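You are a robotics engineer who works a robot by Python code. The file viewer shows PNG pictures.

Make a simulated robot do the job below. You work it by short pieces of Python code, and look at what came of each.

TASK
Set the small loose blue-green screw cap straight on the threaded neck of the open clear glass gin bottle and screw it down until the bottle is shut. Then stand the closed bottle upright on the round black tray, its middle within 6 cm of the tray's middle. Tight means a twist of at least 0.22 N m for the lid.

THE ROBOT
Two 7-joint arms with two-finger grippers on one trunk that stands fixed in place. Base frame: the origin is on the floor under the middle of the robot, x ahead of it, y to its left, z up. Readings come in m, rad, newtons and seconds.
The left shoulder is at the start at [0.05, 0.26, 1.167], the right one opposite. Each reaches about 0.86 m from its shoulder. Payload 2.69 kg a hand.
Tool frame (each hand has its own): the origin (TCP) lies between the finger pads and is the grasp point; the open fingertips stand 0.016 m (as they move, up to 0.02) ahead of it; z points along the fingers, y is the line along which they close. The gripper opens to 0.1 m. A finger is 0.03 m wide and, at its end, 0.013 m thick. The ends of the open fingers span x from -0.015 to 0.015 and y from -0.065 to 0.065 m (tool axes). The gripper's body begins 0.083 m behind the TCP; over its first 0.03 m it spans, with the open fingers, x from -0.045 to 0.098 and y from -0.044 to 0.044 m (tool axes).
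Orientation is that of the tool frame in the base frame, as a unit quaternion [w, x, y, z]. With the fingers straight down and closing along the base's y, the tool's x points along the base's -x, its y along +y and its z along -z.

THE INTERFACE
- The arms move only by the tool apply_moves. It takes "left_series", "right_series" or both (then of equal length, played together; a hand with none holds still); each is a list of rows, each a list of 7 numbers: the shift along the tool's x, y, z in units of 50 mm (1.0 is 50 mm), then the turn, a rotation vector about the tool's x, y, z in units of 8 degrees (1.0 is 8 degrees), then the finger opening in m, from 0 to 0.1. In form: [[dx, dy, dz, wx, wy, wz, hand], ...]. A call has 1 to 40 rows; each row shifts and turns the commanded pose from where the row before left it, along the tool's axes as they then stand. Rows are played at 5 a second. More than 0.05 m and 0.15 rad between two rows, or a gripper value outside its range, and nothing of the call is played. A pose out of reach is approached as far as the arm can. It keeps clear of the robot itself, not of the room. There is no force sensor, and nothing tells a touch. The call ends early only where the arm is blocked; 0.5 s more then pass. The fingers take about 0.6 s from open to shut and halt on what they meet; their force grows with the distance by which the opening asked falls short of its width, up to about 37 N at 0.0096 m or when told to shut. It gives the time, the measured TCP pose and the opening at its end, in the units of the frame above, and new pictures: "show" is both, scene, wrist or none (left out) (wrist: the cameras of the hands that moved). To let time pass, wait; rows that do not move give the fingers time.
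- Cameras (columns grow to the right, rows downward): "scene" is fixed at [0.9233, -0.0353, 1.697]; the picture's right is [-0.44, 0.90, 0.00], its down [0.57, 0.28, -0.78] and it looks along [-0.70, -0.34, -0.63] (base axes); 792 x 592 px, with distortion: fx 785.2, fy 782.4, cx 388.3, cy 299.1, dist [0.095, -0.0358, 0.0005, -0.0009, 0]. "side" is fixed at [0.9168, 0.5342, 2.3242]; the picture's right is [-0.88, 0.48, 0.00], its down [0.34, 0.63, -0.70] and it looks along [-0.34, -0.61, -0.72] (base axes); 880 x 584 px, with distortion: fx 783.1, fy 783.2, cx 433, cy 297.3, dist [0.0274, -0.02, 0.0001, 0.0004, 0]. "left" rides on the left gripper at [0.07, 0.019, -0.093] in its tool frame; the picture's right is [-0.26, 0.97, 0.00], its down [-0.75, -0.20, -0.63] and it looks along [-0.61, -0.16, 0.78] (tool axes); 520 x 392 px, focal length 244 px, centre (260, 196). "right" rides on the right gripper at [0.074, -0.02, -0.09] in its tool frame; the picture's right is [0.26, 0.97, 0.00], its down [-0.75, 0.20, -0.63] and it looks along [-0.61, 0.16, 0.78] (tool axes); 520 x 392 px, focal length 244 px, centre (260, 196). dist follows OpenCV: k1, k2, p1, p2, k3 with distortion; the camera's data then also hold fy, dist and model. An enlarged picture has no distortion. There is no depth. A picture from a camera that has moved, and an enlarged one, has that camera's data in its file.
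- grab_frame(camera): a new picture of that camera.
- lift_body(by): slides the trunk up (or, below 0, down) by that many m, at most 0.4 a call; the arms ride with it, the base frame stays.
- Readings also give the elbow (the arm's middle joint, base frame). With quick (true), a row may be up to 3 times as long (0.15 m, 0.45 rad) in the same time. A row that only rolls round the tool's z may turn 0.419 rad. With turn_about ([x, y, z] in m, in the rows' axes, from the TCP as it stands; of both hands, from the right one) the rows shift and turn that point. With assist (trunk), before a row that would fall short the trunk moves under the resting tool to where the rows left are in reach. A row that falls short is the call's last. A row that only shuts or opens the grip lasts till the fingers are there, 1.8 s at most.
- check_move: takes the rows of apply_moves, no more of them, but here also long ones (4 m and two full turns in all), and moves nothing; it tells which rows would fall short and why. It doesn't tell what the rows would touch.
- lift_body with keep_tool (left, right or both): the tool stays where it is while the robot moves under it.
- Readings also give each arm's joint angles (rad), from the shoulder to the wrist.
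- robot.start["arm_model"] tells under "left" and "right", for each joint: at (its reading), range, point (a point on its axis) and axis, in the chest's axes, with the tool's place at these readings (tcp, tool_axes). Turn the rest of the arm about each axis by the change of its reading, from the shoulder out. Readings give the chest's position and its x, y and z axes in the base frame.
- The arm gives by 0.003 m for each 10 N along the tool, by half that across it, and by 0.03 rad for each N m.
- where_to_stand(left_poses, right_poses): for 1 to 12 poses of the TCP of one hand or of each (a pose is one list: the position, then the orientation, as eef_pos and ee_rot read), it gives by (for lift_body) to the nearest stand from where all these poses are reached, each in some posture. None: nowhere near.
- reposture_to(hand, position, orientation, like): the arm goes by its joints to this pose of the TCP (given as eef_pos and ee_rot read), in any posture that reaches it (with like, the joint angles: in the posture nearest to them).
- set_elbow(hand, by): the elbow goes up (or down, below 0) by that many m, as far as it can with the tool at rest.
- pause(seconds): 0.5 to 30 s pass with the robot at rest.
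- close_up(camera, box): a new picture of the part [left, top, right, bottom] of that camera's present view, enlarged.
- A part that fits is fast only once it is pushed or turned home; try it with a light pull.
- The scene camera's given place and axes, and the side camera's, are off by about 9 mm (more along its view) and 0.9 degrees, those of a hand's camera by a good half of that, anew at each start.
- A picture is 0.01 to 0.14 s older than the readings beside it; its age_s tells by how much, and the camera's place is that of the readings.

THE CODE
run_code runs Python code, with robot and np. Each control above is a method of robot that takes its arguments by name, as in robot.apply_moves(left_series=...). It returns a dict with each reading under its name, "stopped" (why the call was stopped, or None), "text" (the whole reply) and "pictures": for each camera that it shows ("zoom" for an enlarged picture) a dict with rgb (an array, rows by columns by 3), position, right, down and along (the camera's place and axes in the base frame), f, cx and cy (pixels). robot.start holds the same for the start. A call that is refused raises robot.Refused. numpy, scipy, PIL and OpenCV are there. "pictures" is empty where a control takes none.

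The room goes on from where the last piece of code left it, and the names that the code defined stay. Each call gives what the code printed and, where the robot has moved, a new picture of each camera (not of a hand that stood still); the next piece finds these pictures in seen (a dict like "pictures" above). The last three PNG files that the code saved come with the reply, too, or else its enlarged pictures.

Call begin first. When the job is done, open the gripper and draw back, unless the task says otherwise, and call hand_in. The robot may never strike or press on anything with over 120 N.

Request:
begin()

```text
The code runs in /workdir/runs/start0.
time: 0.0
left_eef_pos: [0.3747, -0.0327, 1.2923]
left_ee_rot: [0.0, -0.001, 1.0, -0.001]
left_finger_gap: 0.0997
left_joint angles: [2.147, 0.026, -1.253, 1.267, -1.068, 2.011, -1.689]
left_elbow: [0.3229, 0.2522, 1.3499]
right_eef_pos: [0.2973, -0.3692, 1.2895]
right_ee_rot: [0.0, 0.0, 1.0, 0.0]
right_finger_gap: 0.0998
right_joint angles: [0.103, 2.192, 0.578, 1.841, -0.728, 1.932, -2.548]
right_elbow: [0.0491, -0.5227, 1.3698]
trunk travel left (down, up): [-0.225, 0.098]
chest position: [0.0004, -0.0004, 1.1675]
chest axes: [[1.0, 0.0004, 0.0], [-0.0004, 1.0, 0.0], [0.0, 0.0, 1.0]]
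at 0 s; pictures: scene, right, left, side
```

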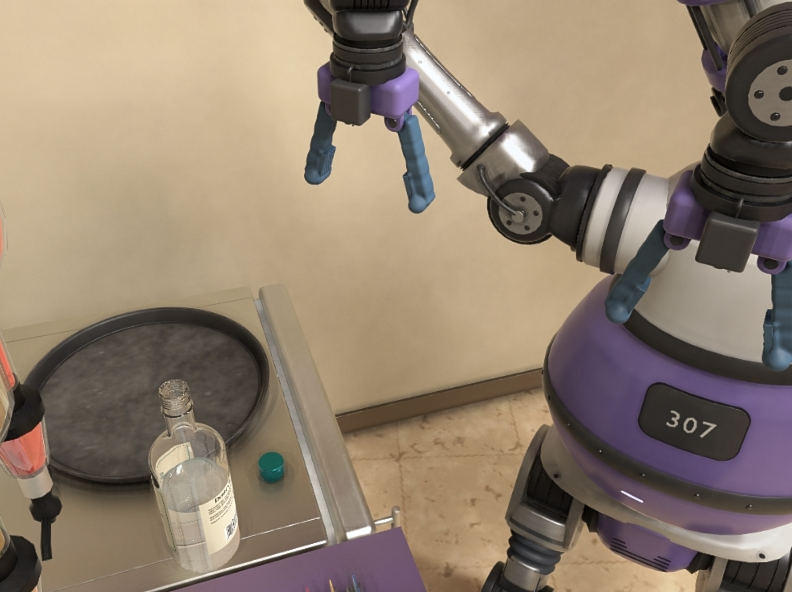

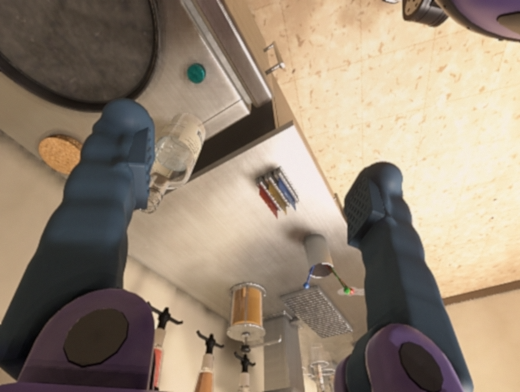

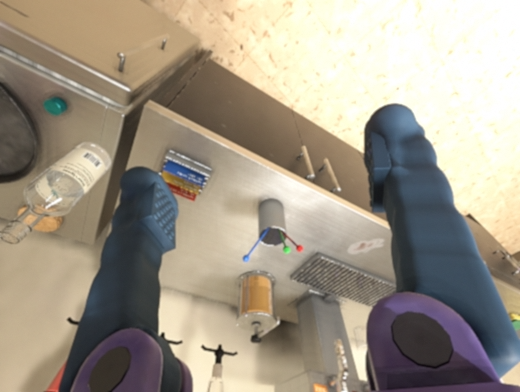

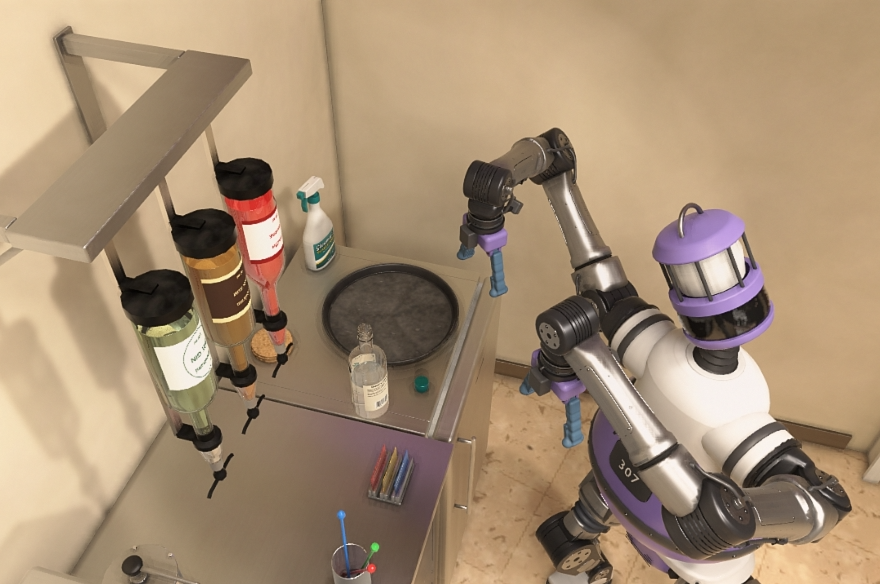

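```python
print(robot.start.keys())
for k,v in robot.start['pictures'].items():
    print(k,{a:b for a,b in v.items() if a!='rgb'})
print(robot.start['arm_model'])
print(robot.start['text'])
r1=robot.close_up(camera='scene',box=[110,360,330,590])
r2=robot.close_up(camera='side',box=[310,300,470,440])
for r in (r1,r2):
    print({a:b for a,b in r['pictures']['zoom'].items() if a!='rgb'}, r['pictures']['zoom']['rgb'].shape)
```

```text
dict_keys(['stopped', 'text', 'time', 'left_eef_pos', 'left_ee_rot', 'left_finger_gap', 'left_joint angles', 'left_elbow', 'right_eef_pos', 'right_ee_rot', 'right_finger_gap', 'right_joint angles', 'right_elbow', 'trunk travel left (down, up)', 'chest position', 'chest axes', 'pictures', 'arm_model'])
scene {'position': array([ 0.9233, -0.0353,  1.697 ]), 'right': array([-0.4382,  0.8989,  0.    ]), 'down': array([ 0.5661,  0.276 , -0.7767]), 'along': array([-0.6982, -0.3404, -0.6298]), 'f': 785.2, 'cx': 388.3, 'cy': 299.1, 'fy': 782.4, 'dist': array([ 0.095 , -0.0358,  0.0005, -0.0009,  0.    ]), 'model': 'radial', 'age_s': 0.043}
right {'position': array([ 0.2242, -0.3875,  1.3807]), 'right': array([-2.593e-01,  9.658e-01,  1.000e-04]), 'down': array([0.7495, 0.2011, 0.6307]), 'along': array([ 0.6091,  0.1636, -0.776 ]), 'f': 243.7, 'cx': 260.0, 'cy': 196.0, 'age_s': 0.032}
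left {'position': array([ 0.3049, -0.0115,  1.3856]), 'right': array([ 0.2555,  0.9668, -0.002 ]), 'down': array([ 0.7513, -0.1972,  0.6298]), 'along': array([ 0.6085, -0.1625, -0.7767]), 'f': 243.7, 'cx': 260.0, 'cy': 196.0, 'age_s': 0.026}
side {'position': array([0.9168, 0.5342, 2.3242]), 'right': array([-0.8766,  0.4812,  0.    ]), 'down': array([ 0.3446,  0.6277, -0.698 ]), 'along': array([-0.3359, -0.6119, -0.7161]), 'f': 783.1, 'cx': 433.0, 'cy': 297.3, 'fy': 783.2, 'dist': array([ 0.0274, -0.02  ,  0.0001,  0.0004,  0.    ]), 'model': 'radial', 'age_s': 0.046}
{'left': {'at': [2.14641, 0.02653, -1.25315, 1.26676, -1.06727, 2.00992, -1.68983], 'range': [[-1.15192, 2.96706], [-0.40143, 2.56563], [-2.56563, 2.56563], [0.03491, 2.51327], [-2.86234, 2.86234], [-2.00713, 2.00713], [-3.00197, 3.00197]], 'point': [[0.05, 0.1914, 0.0], [0.05, 0.26, 0.0], [0.133, 0.2626, 0.0539], [0.3237, 0.2498, 0.1851], [0.3518, 0.164, 0.2375], [0.3755, -0.0314, 0.3302], [0.3755, -0.0315, 0.2752]], 'axis': [[0.0, -1.0, 0.0], [-0.5444, 0.0, 0.8388], [-0.8385, -0.0266, -0.5442], [0.5241, -0.3123, -0.7923], [-0.109, 0.8981, -0.4261], [0.9927, 0.1206, 0.0002], [-0.0003, 0.001, 1.0]], 'slides': [False, False, False, False, False, False, False], 'tcp': [0.3756, -0.0316, 0.1252], 'tool_axes': [[-1.0, -0.0019, -0.0003], [-0.0019, 1.0, -0.001], [0.0003, -0.001, -1.0]]}, 'right': {'at': [0.1021, 2.19196, 0.57788, 1.84132, -0.72745, 1.93173, -2.54783], 'range': [[-1.15192, 2.96706], [-0.40143, 2.56563], [-2.56563, 2.56563], [0.03491, 2.51327], [-2.86234, 2.86234], [-2.00713, 2.00713], [-3.00197, 3.00197]], 'point': [[0.05, -0.1914, 0.0], [0.05, -0.26, 0.0], [0.0441, -0.3405, 0.0573], [0.0462, -0.522, 0.2016], [0.1286, -0.4824, 0.2517], [0.2973, -0.3684, 0.3286], [0.2973, -0.3684, 0.2736]], 'axis':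 [[0.0, -1.0, 0.0], [-0.9948, 0.0, -0.1019], [-0.0593, -0.8132, 0.5789], [-0.6128, 0.4874, 0.622], [0.7752, 0.5237, 0.3534], [-0.5597, 0.8287, -0.0001], [0.0002, 0.0, -1.0]], 'slides': [False, False, False, False, False, False, False], 'tcp': [0.2974, -0.3684, 0.1236], 'tool_axes': [[-1.0, -0.0003, -0.0002], [-0.0003, 1.0, 0.0], [0.0002, 0.0, -1.0]]}}
time: 0.0
left_eef_pos: [0.3747, -0.0327, 1.2923]
left_ee_rot: [0.0, -0.001, 1.0, -0.001]
left_finger_gap: 0.0997
left_joint angles: [2.147, 0.026, -1.253, 1.267, -1.068, 2.011, -1.689]
left_elbow: [0.3229, 0.2522, 1.3499]
right_eef_pos: [0.2973, -0.3692, 1.2895]
right_ee_rot: [0.0, 0.0, 1.0, 0.0]
right_finger_gap: 0.0998
right_joint angles: [0.103, 2.192, 0.578, 1.841, -0.728, 1.932, -2.548]
right_elbow: [0.0491, -0.5227, 1.3698]
trunk travel left (down, up): [-0.225, 0.098]
chest position: [0.0004, -0.0004, 1.1675]
chest axes: [[1.0, 0.0004, 0.0], [-0.0004, 1.0, 0.0], [0.0, 0.0, 1.0]]
{'position': array([ 0.9233, -0.0353,  1.697 ]), 'right': array([-0.4382,  0.8989,  0.    ]), 'down': array([ 0.5661,  0.276 , -0.7767]), 'along': array([-0.6982, -0.3404, -0.6298]), 'f': 2025.7, 'cx': 824.6, 'cy': -155.8, 'age_s': 0.043} (588, 792, 3)
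{'position': array([0.9168, 0.5342, 2.3242]), 'right': array([-0.8766,  0.4812,  0.    ]), 'down': array([ 0.3446,  0.6277, -0.698 ]), 'along': array([-0.3359, -0.6119, -0.7161]), 'f': 3249.9, 'cx': 618.4, 'cy': -11.3, 'age_s': 0.046} (580, 880, 3)
at 0 s; pictures: 002_zoom.png, 003_zoom.png
```

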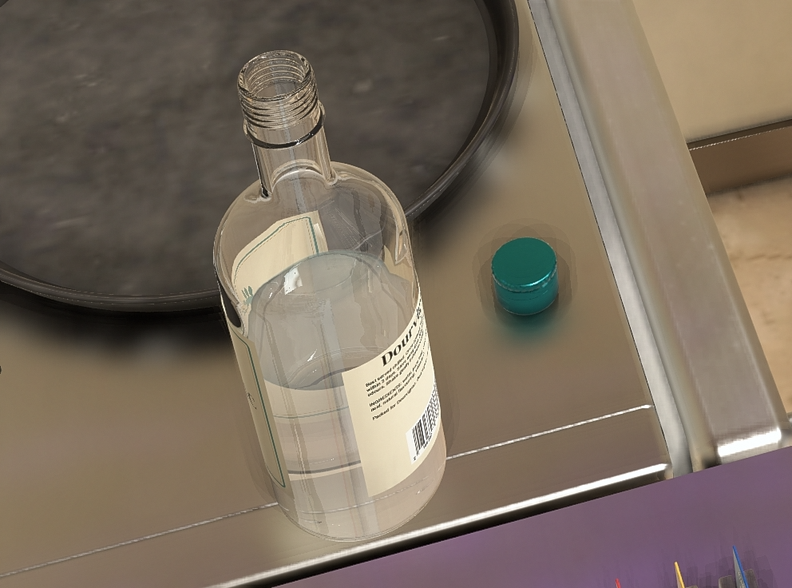

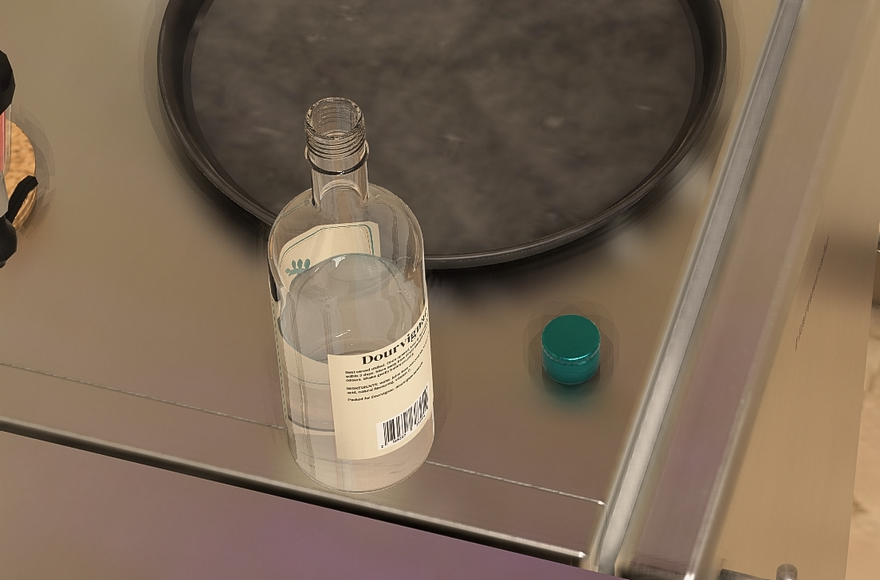

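```python
import cv2
from scipy.spatial.transform import Rotation as Rot
from PIL import Image, ImageDraw
np.set_printoptions(precision=4,suppress=True)
def ray(c,u,v):
    if 'dist' in c:
        K=np.array([[c['f'],0,c['cx']],[0,c['fy'],c['cy']],[0,0,1]])
        x,y=cv2.undistortPoints(np.array([[[u,v]]],float),K,np.array(c['dist'],float))[0,0]
    else:
        x=(u-c['cx'])/c['f'];y=(v-c['cy'])/c['f']
    d=c['along']+x*c['right']+y*c['down']
    return np.array(c['position']),d/np.linalg.norm(d)
def proj(c,p):
    d=np.array(p)-c['position']; x=d@c['right']/(d@c['along']); y=d@c['down']/(d@c['along'])
    if 'dist' in c:
        k1,k2,p1,p2,k3=c['dist'];r2=x*x+y*y;k=1+k1*r2+k2*r2*r2
        x,y=x*k+2*p1*x*y+p2*(r2+2*x*x),y*k+p1*(r2+2*y*y)+2*p2*x*y
        return np.array([c['cx']+c['f']*x,c['cy']+c['fy']*y])
    return np.array([c['cx']+c['f']*x,c['cy']+c['f']*y])
def tri(rs):
    A=np.zeros((3,3));b=np.zeros(3)
    for o,d in rs:
        M=np.eye(3)-np.outer(d,d);A+=M;b+=M@o
    p=np.linalg.solve(A,b)
    return p,[round(float(np.linalg.norm(np.cross(p-o,d))),4) for o,d in rs]
def onz(r,z):
    o,d=r;return o+d*(z-o[2])/d[2]
S=robot.start['pictures'];z1=r1['pictures']['zoom'];z2=r2['pictures']['zoom']
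print('cap',tri([ray(z1,524,262),ray(z2,571,338)]))
print('cap',tri([ray(z1,524,262),ray(z2,571,338),ray(S['right'],196,73),ray(S['left'],54,105)]))
print('cap',tri([ray(S['right'],196,73),ray(S['left'],54,105)]))
print('mouth',tri([ray(z1,275,74),ray(z2,335,118)]))
print('mouth',tri([ray(z1,275,74),ray(z2,335,118),ray(S['left'],9,236),ray(S['right'],151,208)]))
print('tray',tri([ray(S['scene'],145,393),ray(S['side'],391,313)]))
for k in ['left','right']:
    Image.fromarray(S[k]['rgb']).resize((1560,1176),Image.LANCZOS).save(k+'.png')
```

```text
cap (array([ 0.4036, -0.4552,  0.9032]), [0.001, 0.001])
cap (array([ 0.3717, -0.4864,  0.8504]), [0.0047, 0.0139, 0.0064, 0.0086])
cap (array([ 0.3634, -0.4771,  0.8671]), [0.0011, 0.0011])
mouth (array([ 0.5282, -0.4599,  1.1471]), [0.0008, 0.0008])
mouth (array([ 0.5041, -0.4895,  1.1098]), [0.0028, 0.0118, 0.011, 0.0075])
tray (array([ 0.3605, -0.6977,  0.8812]), [0.0028, 0.0028])
at 0 s; pictures: left.png, right.png
```

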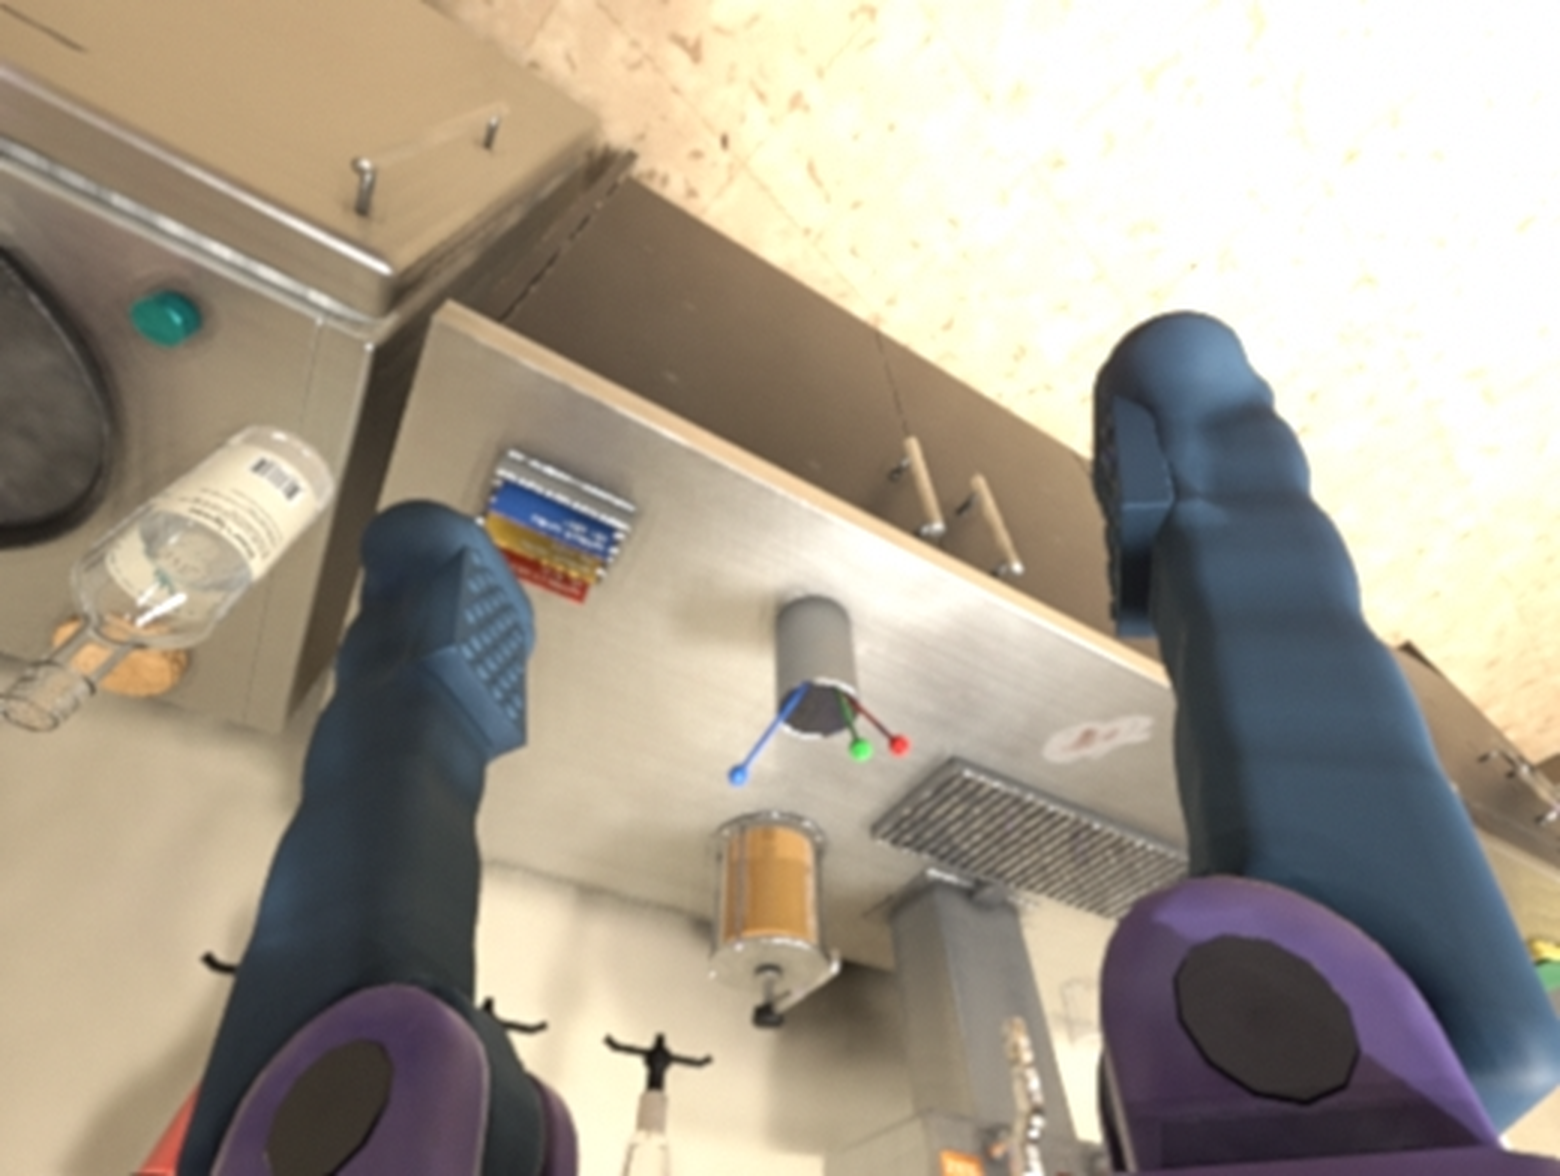

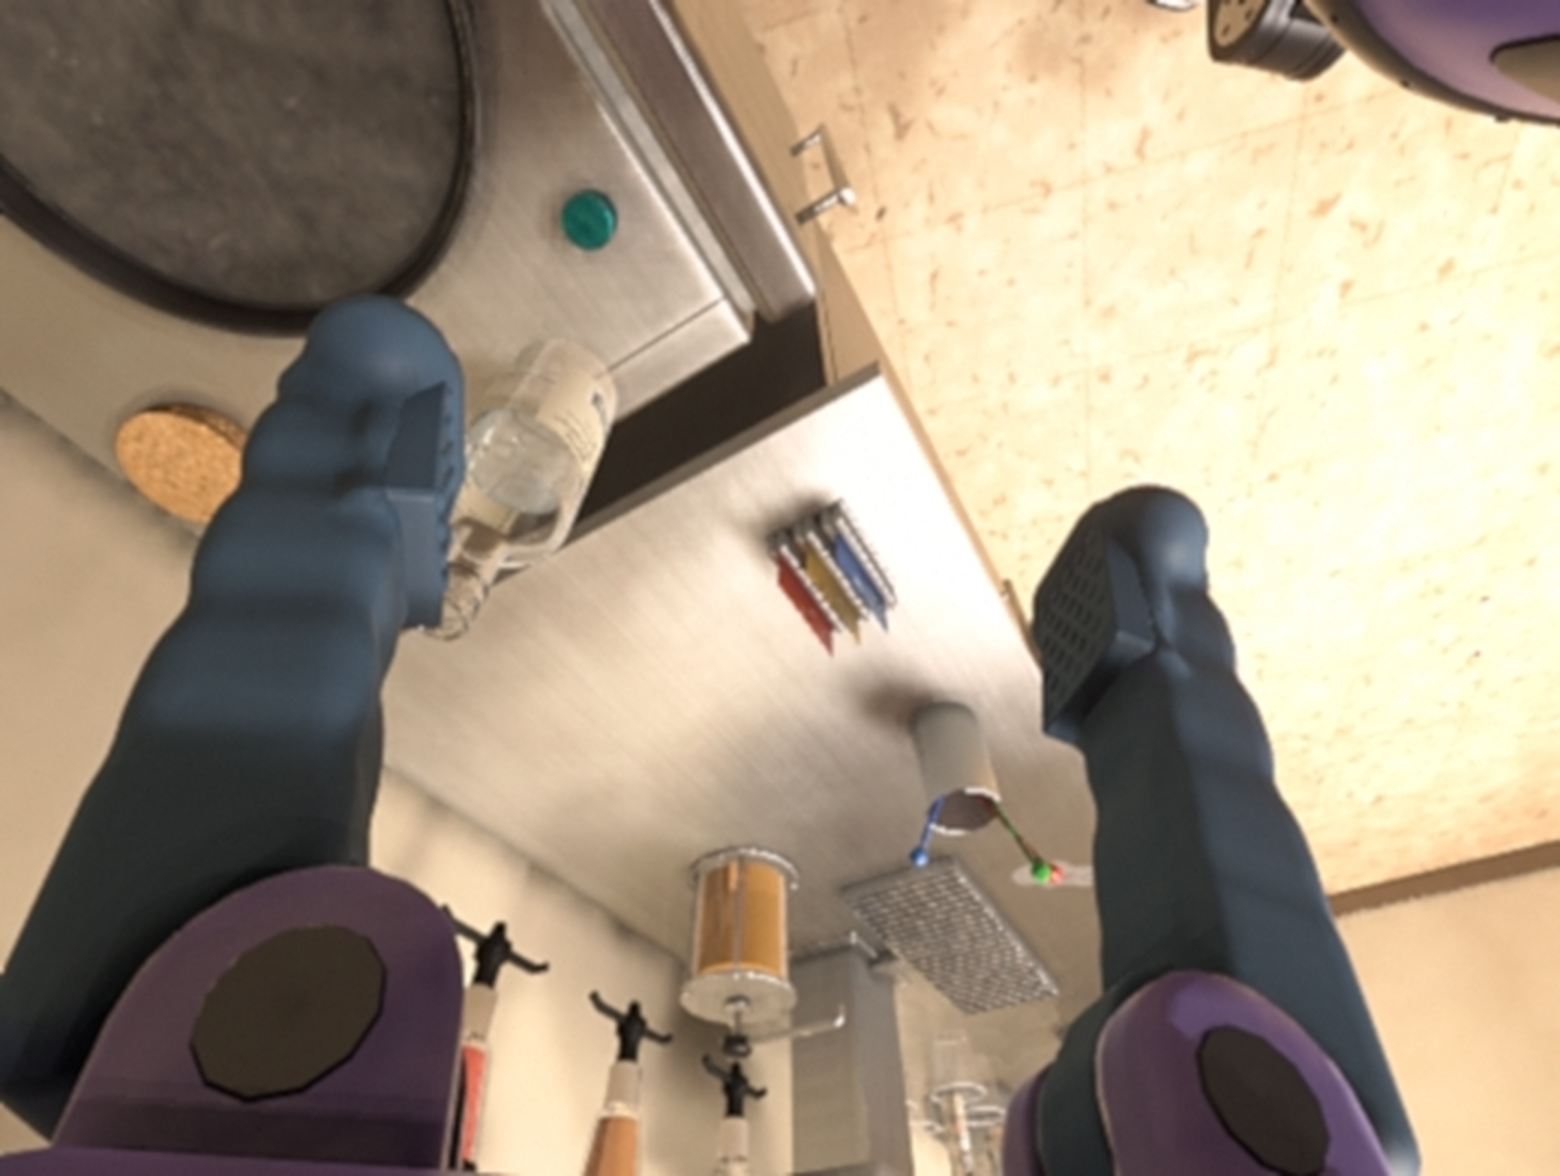

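```python
def q2R(q): return Rot.from_quat([q[1],q[2],q[3],q[0]]).as_matrix()
def R2q(R):
    x,y,z,w=Rot.from_matrix(R).as_quat();return [float(w),float(x),float(y),float(z)]
last=dict(robot.start)
cmd={h:[np.array(last[h+'_eef_pos'],float),q2R(last[h+'_ee_rot'])] for h in('left','right')}
grip={'left':0.1,'right':0.1}
def meas(h): return np.array(last[h+'_eef_pos'],float),q2R(last[h+'_ee_rot'])
def sync(h): cmd[h]=list(meas(h))
def mkrows(p0,R0,p1,R1,g,step=0.03,astep=0.12,n=None):
    dp=np.array(p1)-p0; rv=Rot.from_matrix(R0.T@R1).as_rotvec()
    if n is None: n=max(1,int(np.ceil(np.linalg.norm(dp)/step-1e-9)),int(np.ceil(np.linalg.norm(rv)/astep-1e-9)))
    rows=[];R=R0.copy()
    for i in range(n):
        rows.append([float(a) for a in list(R.T@dp/n/0.05)+list(rv/n/np.radians(8))]+[float(g)])
        R=R@Rot.from_rotvec(rv/n).as_matrix()
    return rows
def upd(r):
    for k,v in r.items():
        if k!='pictures': last[k]=v
def status(h):
    p,R=meas(h)
    e=Rot.from_matrix(cmd[h][1].T@R).as_rotvec()
    print(h,'t',last['time'],'pos',p,'err mm',np.round((p-cmd[h][0])*1000,1),'roterr(tool)',np.round(e,4),'gap',last[h+'_finger_gap'],'q',last[h+'_joint angles'],'elbow',last[h+'_elbow'])
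def move(h,p=None,R=None,g=None,step=0.03,astep=0.12,n=None,show=None,quiet=False,hold=0):
    p0,R0=cmd[h]
    p=p0.copy() if p is None else np.array(p,float); R=R0.copy() if R is None else R
    if g is not None: grip[h]=g
    rows=mkrows(p0,R0,p,R,grip[h],step,astep,n)+[[0,0,0,0,0,0,float(grip[h])]]*hold
    for i in range(0,len(rows),40):
        kw={h+'_series':rows[i:i+40]}
        if show and i+40>=len(rows): kw['show']=show
        r=robot.apply_moves(**kw);upd(r)
        if r['stopped']:
            print('STOPPED',r['text']);sync(h);return r
    cmd[h]=[p,R]
    if not quiet: status(h)
    return r
def check(h,p,R,frm=None):
    p0,R0=cmd[h] if frm is None else frm
    rows=mkrows(p0,R0,np.array(p,float),R,grip[h],0.04,0.14)
    if len(rows)>40: rows=mkrows(p0,R0,np.array(p,float),R,grip[h],n=40)
    r=robot.check_move(**{h+'_series':rows});print(r['text']);return r
Rdown=np.diag([-1.,1,-1])
def Rz(a): return Rot.from_euler('z',a,degrees=True).as_matrix()
def Rx(a): return Rot.from_euler('x',a,degrees=True).as_matrix()
def Ry(a): return Rot.from_euler('y',a,degrees=True).as_matrix()
views={}
def snap(name,cam,save=True,k=2):
    r=robot.grab_frame(camera=cam);c=r['pictures'][cam];c=dict(c);c['cam']=cam
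    if cam in('left','right'): c['tool']=meas(cam)
    views[name]=c
    if save:
        im=Image.fromarray(c['rgb']);im.resize((im.width*k,im.height*k),Image.LANCZOS).save(name+'.png')
    return c
for k in S:
    views['s_'+k]=dict(S[k]);views['s_'+k]['cam']=k
    if k in('left','right'): views['s_'+k]['tool']=meas(k)
check('right',[0.30,-0.50,1.20],Rdown)
r=move('right',[0.30,-0.50,1.20],Rdown)
print(r['text'])
snap('a1','right')
```

```text
every row is in reach
right t 1.7 pos [ 0.2994 -0.5008  1.2017] err mm [-0.6 -0.8  1.7] roterr(tool) [-0.004  0.     0.   ] gap 0.0998 q [0.49, 2.004, -0.045, 1.861, -1.04, 1.885, -2.885] elbow [0.0017, -0.5572, 1.2996]
time: 1.7
left_eef_pos: [0.3747, -0.0325, 1.2923]
left_ee_rot: [0.0, -0.001, 1.0, -0.001]
left_finger_gap: 0.0997
left_joint angles: [2.145, 0.028, -1.253, 1.269, -1.068, 2.009, -1.689]
left_elbow: [0.3229, 0.2522, 1.3499]
right_eef_pos: [0.2994, -0.5008, 1.2017]
right_ee_rot: [0.0, 0.0, 1.0, 0.002]
right_finger_gap: 0.0998
right_joint angles: [0.49, 2.004, -0.045, 1.861, -1.04, 1.885, -2.885]
right_elbow: [0.0017, -0.5572, 1.2996]
right joints allow a turn about the tool's z of: [6.283, -0.175]
trunk travel left (down, up): [-0.225, 0.098]
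chest position: [0.0004, -0.0003, 1.168]
chest axes: [[1.0, 0.0, 0.0], [0.0, 1.0, -0.0001], [0.0, 0.0001, 1.0]]
at 2 s; pictures: scene, right, side, a1.png
```

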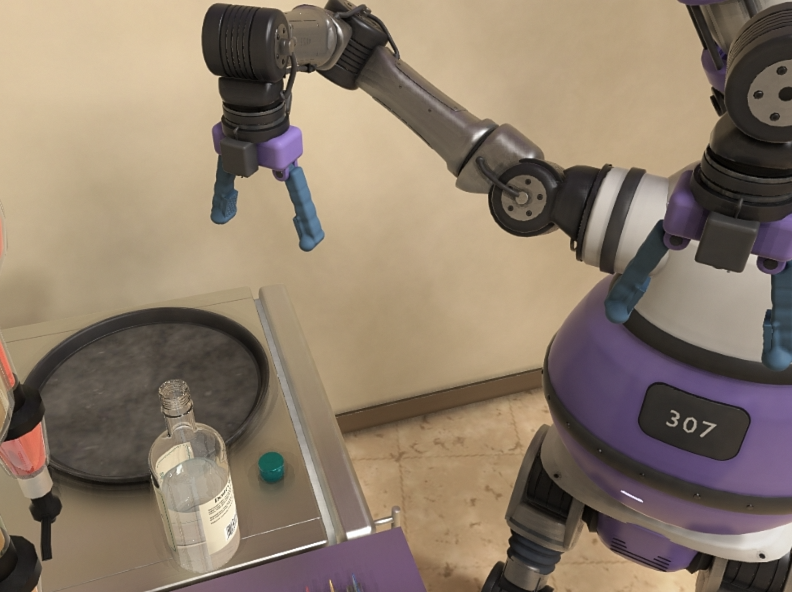

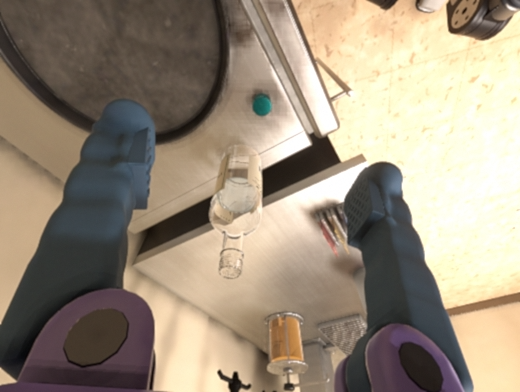

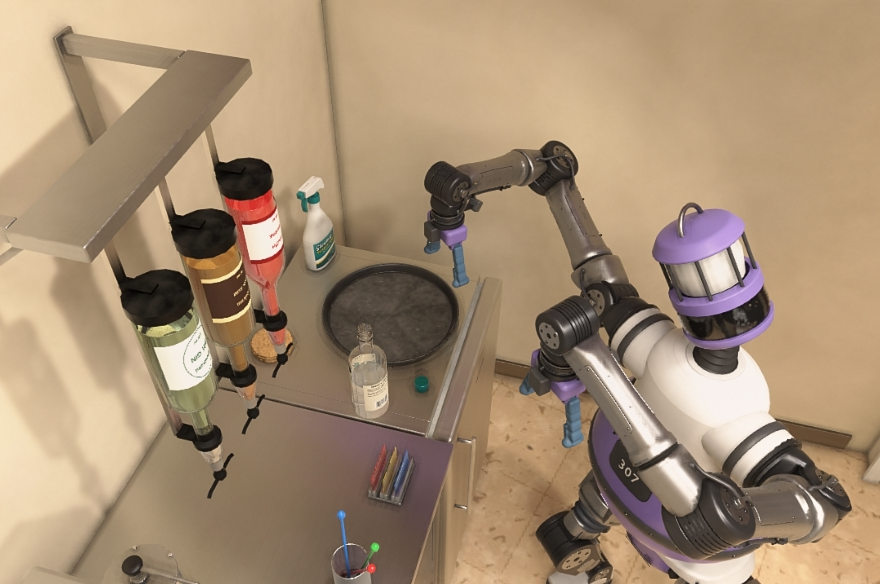

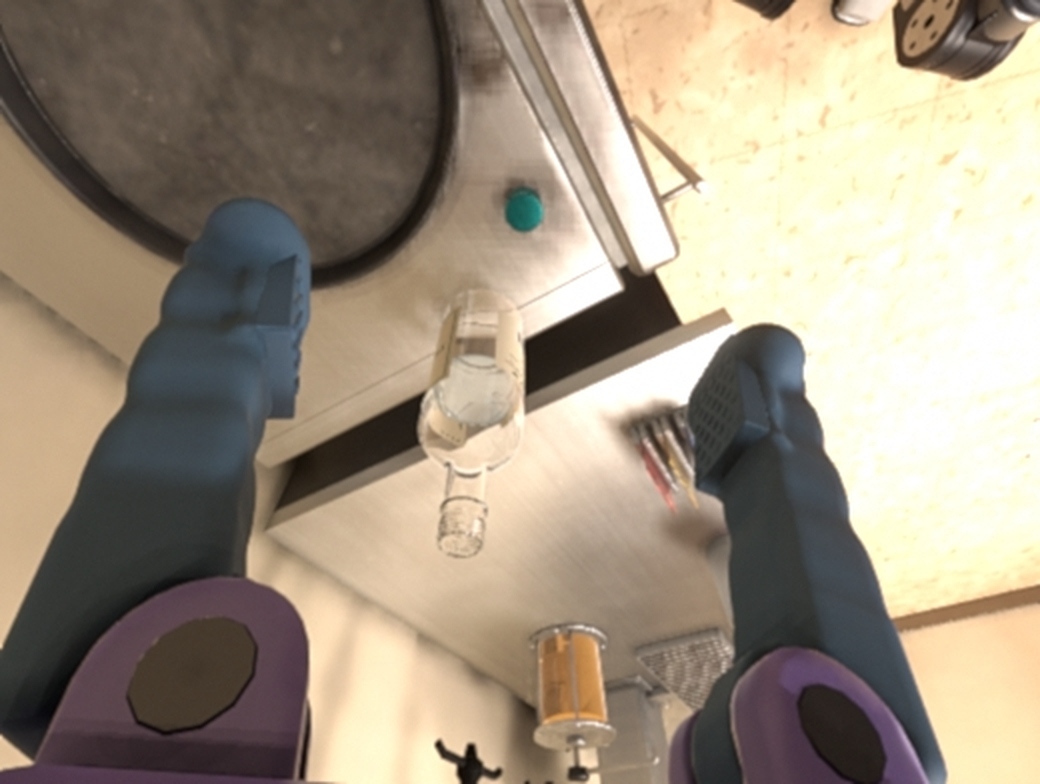

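```python
move('right',[0.42,-0.50,1.20],Rdown);snap('a2','right')
move('right',[0.42,-0.44,1.20],Rz(-70)@Rdown);snap('a3','right')
snap('sc3','scene',save=False);snap('sd3','side',save=False)
move('right',[0.33,-0.42,1.12],Rz(-40)@Rdown);snap('a4','right')
snap('sc4','scene',save=False);snap('sd4','side',save=False)
```

```text
right t 3.0 pos [ 0.4215 -0.497   1.2015] err mm [1.5 3.  1.5] roterr(tool) [ 0.     0.006 -0.002] gap 0.0998 q [-0.188, 2.203, 0.318, 1.501, -0.955, 1.684, -3.014] elbow [0.108, -0.5228, 1.3583]
right t 5.6 pos [ 0.4184 -0.4383  1.2004] err mm [-1.6  1.7  0.4] roterr(tool) [ 0.0023  0.0033 -0.0008] gap 0.0998 q [-0.154, 2.325, 0.271, 1.632, -0.824, 1.576, -1.693] elbow [0.1046, -0.4949, 1.3915]
right t 7.2 pos [ 0.3295 -0.4176  1.1221] err mm [-0.5  2.4  2.1] roterr(tool) [-0.0026 -0.0012 -0.0002] gap 0.0998 q [0.197, 2.014, 0.077, 2.101, -1.052, 1.583, -1.936] elbow [0.0424, -0.5555, 1.3119]
at 7 s; pictures: scene, right, side, a2.png, a3.png, a4.png
```

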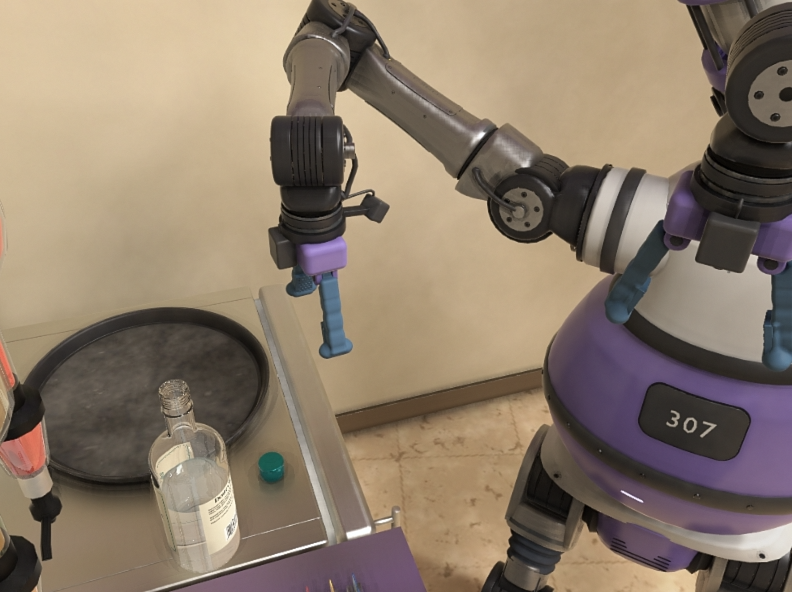

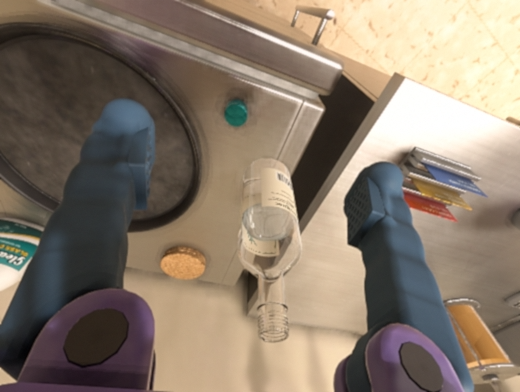

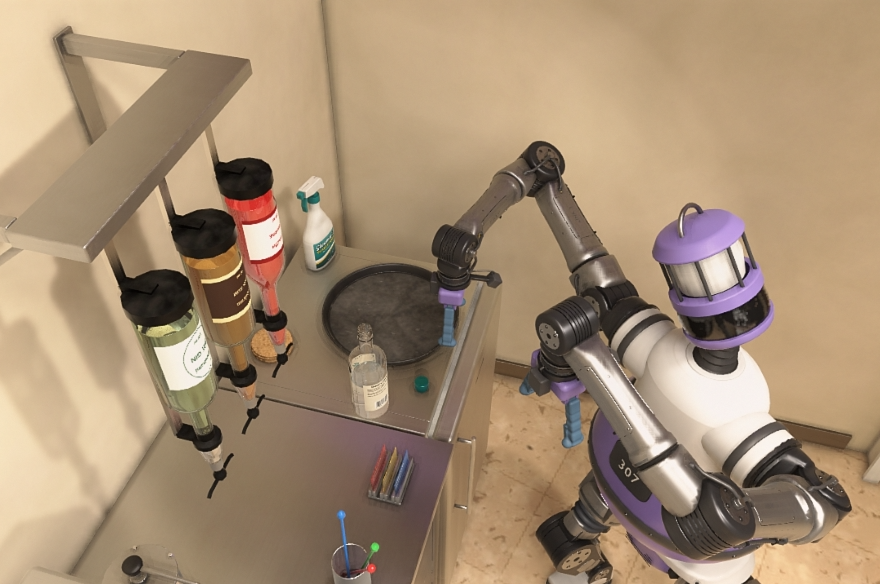

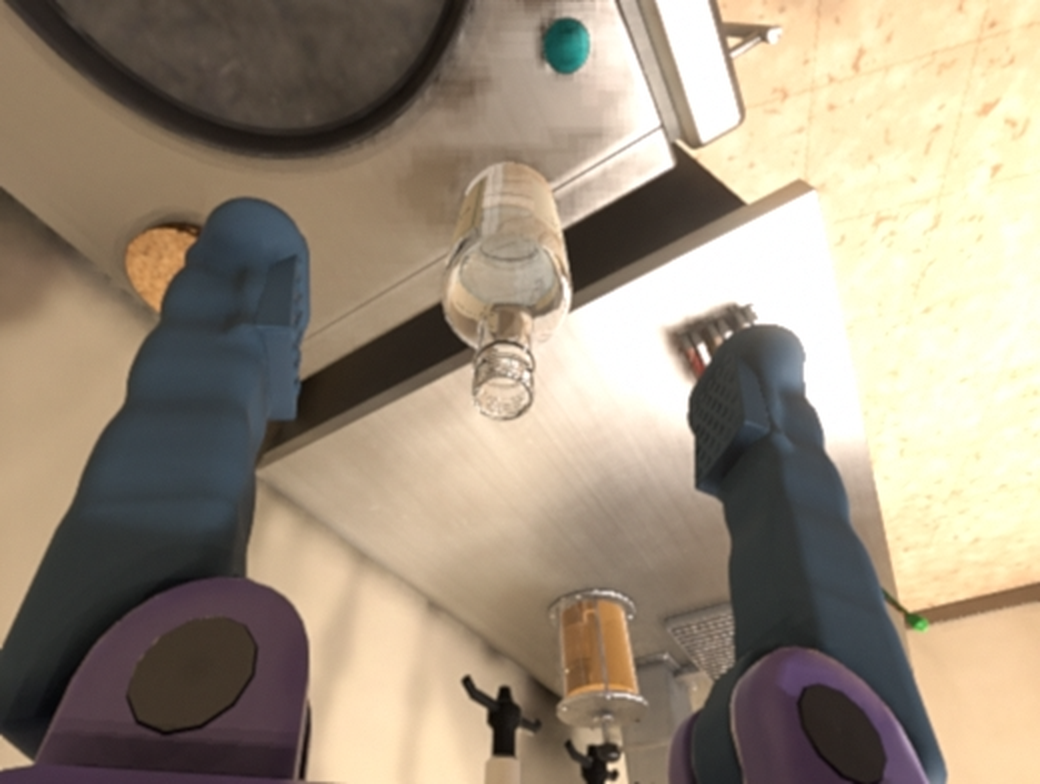

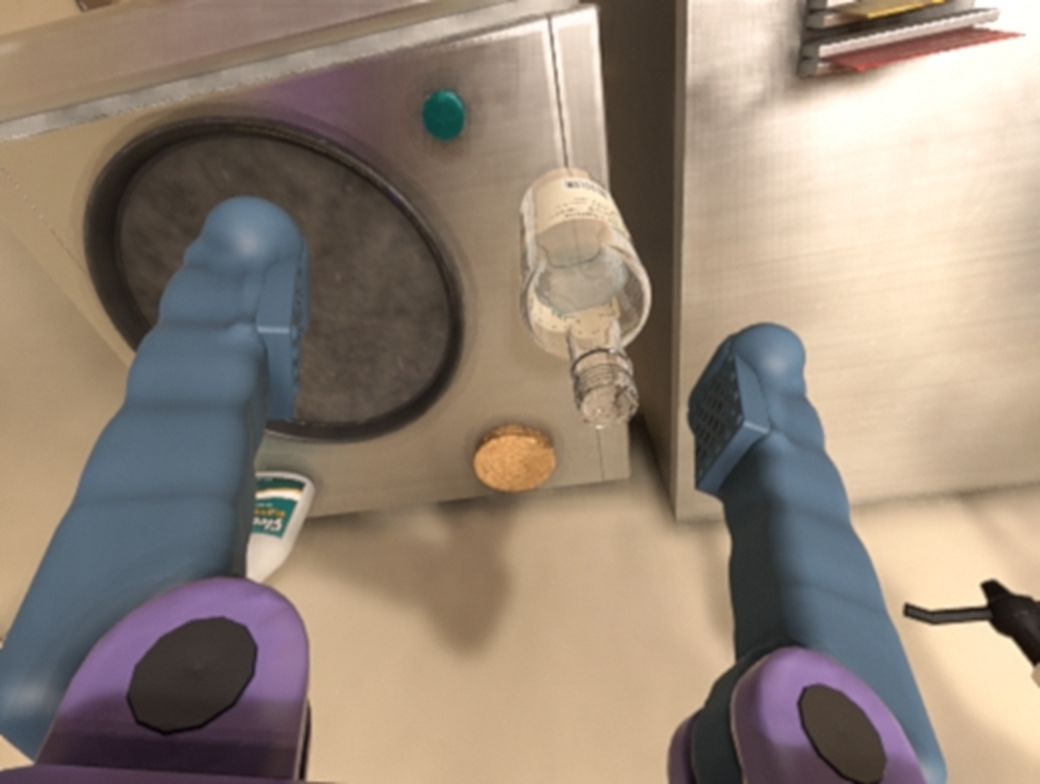

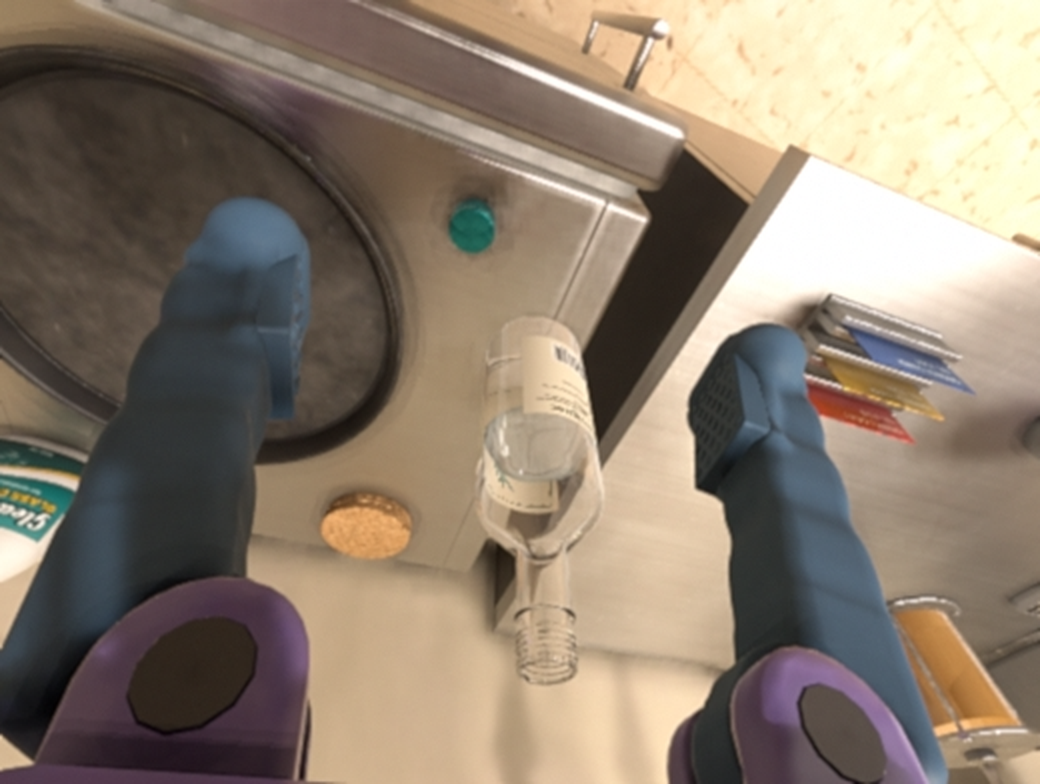

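```python
from scipy.optimize import least_squares
def capblob(c):
    hsv=cv2.cvtColor(np.ascontiguousarray(c['rgb']),cv2.COLOR_RGB2HSV)
    m=((hsv[...,0]>75)&(hsv[...,0]<96)&(hsv[...,1]>110)&(hsv[...,2]>30)).astype(np.uint8)
    n,l,st,ce=cv2.connectedComponentsWithStats(m)
    return [(np.round(ce[i]+0.5,2),st[i]) for i in range(1,n) if st[i,4]>60]
for k in ['s_right','s_left','a1','a2','a3','a4','s_scene','s_side']: print(k,capblob(views[k]))
obs={
'a1':{'cap':(524,209),'mouth':(461,541),'mc':(731,322),'mf':(270,528),'rc':(624,289)},
'a2':{'cap':(566,45),'mouth':(503,398),'mc':(818,193),'mf':(258,468),'rc':(675,167)},
'a3':{'cap':(444,114),'mouth':(608,403),'mf':(676,519),'cork':(514,462),'rc':(599,8)},
'a4':{'cap':(472,225),'mouth':(547,668),'mc':(808,155),'mf':(495,630),'cork':(366,531),'rc':(650,215)},
}
obs={k:{n:np.array(p)/2 for n,p in v.items()} for k,v in obs.items()}
obs['s_right']={n:np.array(p)/3 for n,p in {'cap':(589,219),'mc':(880,373),'rc':(750,338)}.items()}
obs['s_left']={n:np.array(p)/3 for n,p in {'cap':(166,317),'mouth':(35,707),'mc':(435,315),'rc':(372,345)}.items()}
views['z1']=dict(z1,cam='scene');views['z2']=dict(z2,cam='side')
obs['z1']={'cap':np.array((525,276)),'mouth':np.array((275,74)),'rc':np.array((671,472))}
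obs['z2']={'cap':np.array((571,349)),'mouth':np.array((335,118)),'rc':np.array((586,556))}
obs['s_side']={'mc':np.array((452,444)),'cork':np.array((271,343))}
corr={k:np.zeros(6) for k in['left','right','scene','side']}
def cc(c,co=None):
    co=corr[c['cam']] if co is None else co
    M=np.c_[c['right'],c['down'],c['along']]
    M2=M@Rot.from_rotvec(co[3:]).as_matrix()
    d=dict(c);d['position']=c['position']+M@co[:3];d['right'],d['down'],d['along']=M2.T
    return d
def BA(obs,sig=1.0):
    names=sorted({n for v in obs.values() for n in v});cams=list(corr)
    x0=[tri([ray(views[k],*v[n]) for k,v in obs.items() if n in v])[0] for n in names]
    x0=np.r_[np.ravel(x0),np.zeros(6*len(cams))]
    def f(x,pr=False):
        P=dict(zip(names,x[:3*len(names)].reshape(-1,3)));C=dict(zip(cams,x[3*len(names):].reshape(-1,6)))
        res=[]
        for k,v in obs.items():
            c=cc(views[k],C[views[k]['cam']]); s=sig*max(1,c['f']/600)
            for n,p in v.items():
                e=(proj(c,P[n])-p)/s;res+=list(e)
                if pr: print(k,n,np.round(e,1),end='; ')
        for k in cams:
            s=(0.009,0.016) if k in('scene','side') else (0.005,0.009)
            res+=list(C[k][:3]/s[0]*1.5)+list(C[k][3:]/s[1]*1.5)
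        return (P,C) if pr else np.array(res)
    o=least_squares(f,x0,loss='soft_l1');P,C=f(o.x,True);print()
    return P,C
P,C=BA(obs);print(P);print(C)
```

```text
s_right [(array([196.01,  73.72]), array([188,  65,  16,  17, 210], dtype=int32))]
s_left [(array([ 55.53, 106.06]), array([ 44,  98,  22,  17, 263], dtype=int32))]
a1 [(array([262.11, 105.85]), array([254,  96,  17,  19, 242], dtype=int32))]
a2 [(array([283.08,  23.  ]), array([273,  10,  20,  26, 413], dtype=int32))]
a3 [(array([221.84,  57.9 ]), array([212,  46,  20,  24, 363], dtype=int32))]
a4 [(array([236.23, 114.26]), array([225, 101,  21,  25, 381], dtype=int32)), (array([ 25.55, 247.65]), array([  4, 239,  33,  23, 199], dtype=int32))]
s_scene [(array([271.66, 466.95]), array([259, 453,  24,  29, 564], dtype=int32))]
s_side [(array([308.72, 199.59]), array([298, 192,  21,  19, 141], dtype=int32)), (array([421.63, 384.2 ]), array([415, 377,  13,  15, 156], dtype=int32))]
a1 cap [-0.5 -0. ]; a1 mouth [-0.3  0.4]; a1 mc [ 0.4 -0.2]; a1 mf [-0.8  0.6]; a1 rc [-0.9 -0. ]; a2 cap [0.1 0.1]; a2 mouth [ 1. -0.]; a2 mc [-2.  -1.6]; a2 mf [1.4 0.6]; a2 rc [ 0.4 -0.4]; a3 cap [0.3 0.1]; a3 mouth [-0.5  0.1]; a3 mf [-0.4  0. ]; a3 cork [0.3 0. ]; a3 rc [-0.2 -0.4]; a4 cap [0.1 0.1]; a4 mouth [-0.2 -0.1]; a4 mc [0.6 0.9]; a4 mf [-0.4 -0.9]; a4 cork [ 0.  -0.3]; a4 rc [-0.1  1.3]; s_right cap [ 0.6 -1. ]; s_right mc [0.5 0.3]; s_right rc [0.1 0. ]; s_left cap [0.4 0.1]; s_left mouth [-0.2  0.5]; s_left mc [-0.3 -0.1]; s_left rc [ 0.9 -0.3]; z1 cap [-0.1 -0.3]; z1 mouth [0.1 1.3]; z1 rc [-0.  -0.6]; z2 cap [ 0.  -0.5]; z2 mouth [-0.1  0. ]; z2 rc [-0.4  0.7]; s_side mc [0.9 0.3]; s_side cork [-0.  -0.5]; 
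{'cap': array([ 0.3728, -0.4734,  0.8627]), 'cork': array([ 0.6368, -0.7625,  0.8675]), 'mc': array([ 0.4093, -0.2659,  0.9071]), 'mf': array([ 0.8391, -0.6942,  0.911 ]), 'mouth': array([ 0.5012, -0.4828,  1.1159]), 'rc': array([ 0.4307, -0.3539,  0.845 ])}
{'left': array([ 0.0024,  0.0021,  0.0001, -0.0043,  0.0078, -0.0007]), 'right': array([ 0.0007,  0.0105,  0.0045,  0.0022, -0.0016,  0.0052]), 'scene': array([ 0.0007,  0.0031,  0.0037,  0.0123,  0.0002, -0.0105]), 'side': array([ 0.0016,  0.0003, -0.0015,  0.0017,  0.0097,  0.0036])}
at 7 s; pictures: none, as the robot has not moved
```

```python
corr.update(C)
def ortho(c,z,x0=0.1,x1=0.9,y0=-1.0,y1=-0.1,s=1000):
    c=cc(c)
    X,Y=np.meshgrid(np.arange(x1,x0,-1/s),np.arange(y1,y0,-1/s),indexing='ij')
    Pp=np.stack([X,Y,np.full_like(X,z)],-1)-c['position']
    d=Pp@c['along'];x=Pp@c['right']/d;y=Pp@c['down']/d
    fy=c.get('fy',c['f'])
    if 'dist' in c:
        k1,k2=c['dist'][:2];r2=x*x+y*y;k=1+k1*r2+k2*r2*r2;x=x*k;y=y*k
    im=cv2.remap(np.ascontiguousarray(c['rgb']),(c['cx']+c['f']*x-0.5).astype('f4'),(c['cy']+fy*y-0.5).astype('f4'),cv2.INTER_CUBIC)
    im=Image.fromarray(im);D=ImageDraw.Draw(im)
    for x in np.arange(x0,x1+1e-6,0.1): D.line([0,(x1-x)*s,im.width,(x1-x)*s],fill=(0,255,255));D.text((2,(x1-x)*s+2),'x%.1f'%x,fill=(255,255,0))
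    for y in np.arange(y0,y1+1e-6,0.1): D.line([(y1-y)*s,0,(y1-y)*s,im.height],fill=(0,255,255));D.text(((y1-y)*s+2,12),'y%.1f'%y,fill=(255,255,0))
    return im
ortho(views['s_side'],0.852).save('o1.png');ortho(views['a4'],0.852).save('o2.png');ortho(views['s_side'],0.909,0.2,1.0,-0.7,0.2).save('o3.png')
def Rside(az,pitch,camup=True):
    z=np.array([np.cos(np.radians(az))*np.cos(np.radians(pitch)),np.sin(np.radians(az))*np.cos(np.radians(pitch)),-np.sin(np.radians(pitch))])
    x=np.array([0,0,1.])-z[2]*z;x/=np.linalg.norm(x)
    if not camup:x=-x
    return np.c_[x,np.cross(z,x),z]
for p in ([0.501,-0.483,0.98],[0.46,-0.45,0.98],[0.43,-0.435,0.98]):
  for cu in (True,False):
    for az in(-60,):
      for pitch in (0,12):
        r=robot.where_to_stand(left_poses=[p+R2q(Rside(az,pitch,cu))],right_poses=[p[:2]+[1.11]+R2q(Rdown)])
        print(p,cu,az,pitch,r['text'])
```

```text
[0.501, -0.483, 0.98] True -60 0 by: None
[0.501, -0.483, 0.98] True -60 12 by: None
[0.501, -0.483, 0.98] False -60 0 by: None
[0.501, -0.483, 0.98] False -60 12 by: None
[0.46, -0.45, 0.98] True -60 0 by: None
[0.46, -0.45, 0.98] True -60 12 by: None
[0.46, -0.45, 0.98] False -60 0 by: None
[0.46, -0.45, 0.98] False -60 12 by: None
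[0.43, -0.435, 0.98] True -60 0 by: None
[0.43, -0.435, 0.98] True -60 12 by: None
[0.43, -0.435, 0.98] False -60 0 by: None
[0.43, -0.435, 0.98] False -60 12 by: None
at 7 s; pictures: scene, side, o1.png, o2.png, o3.png
```

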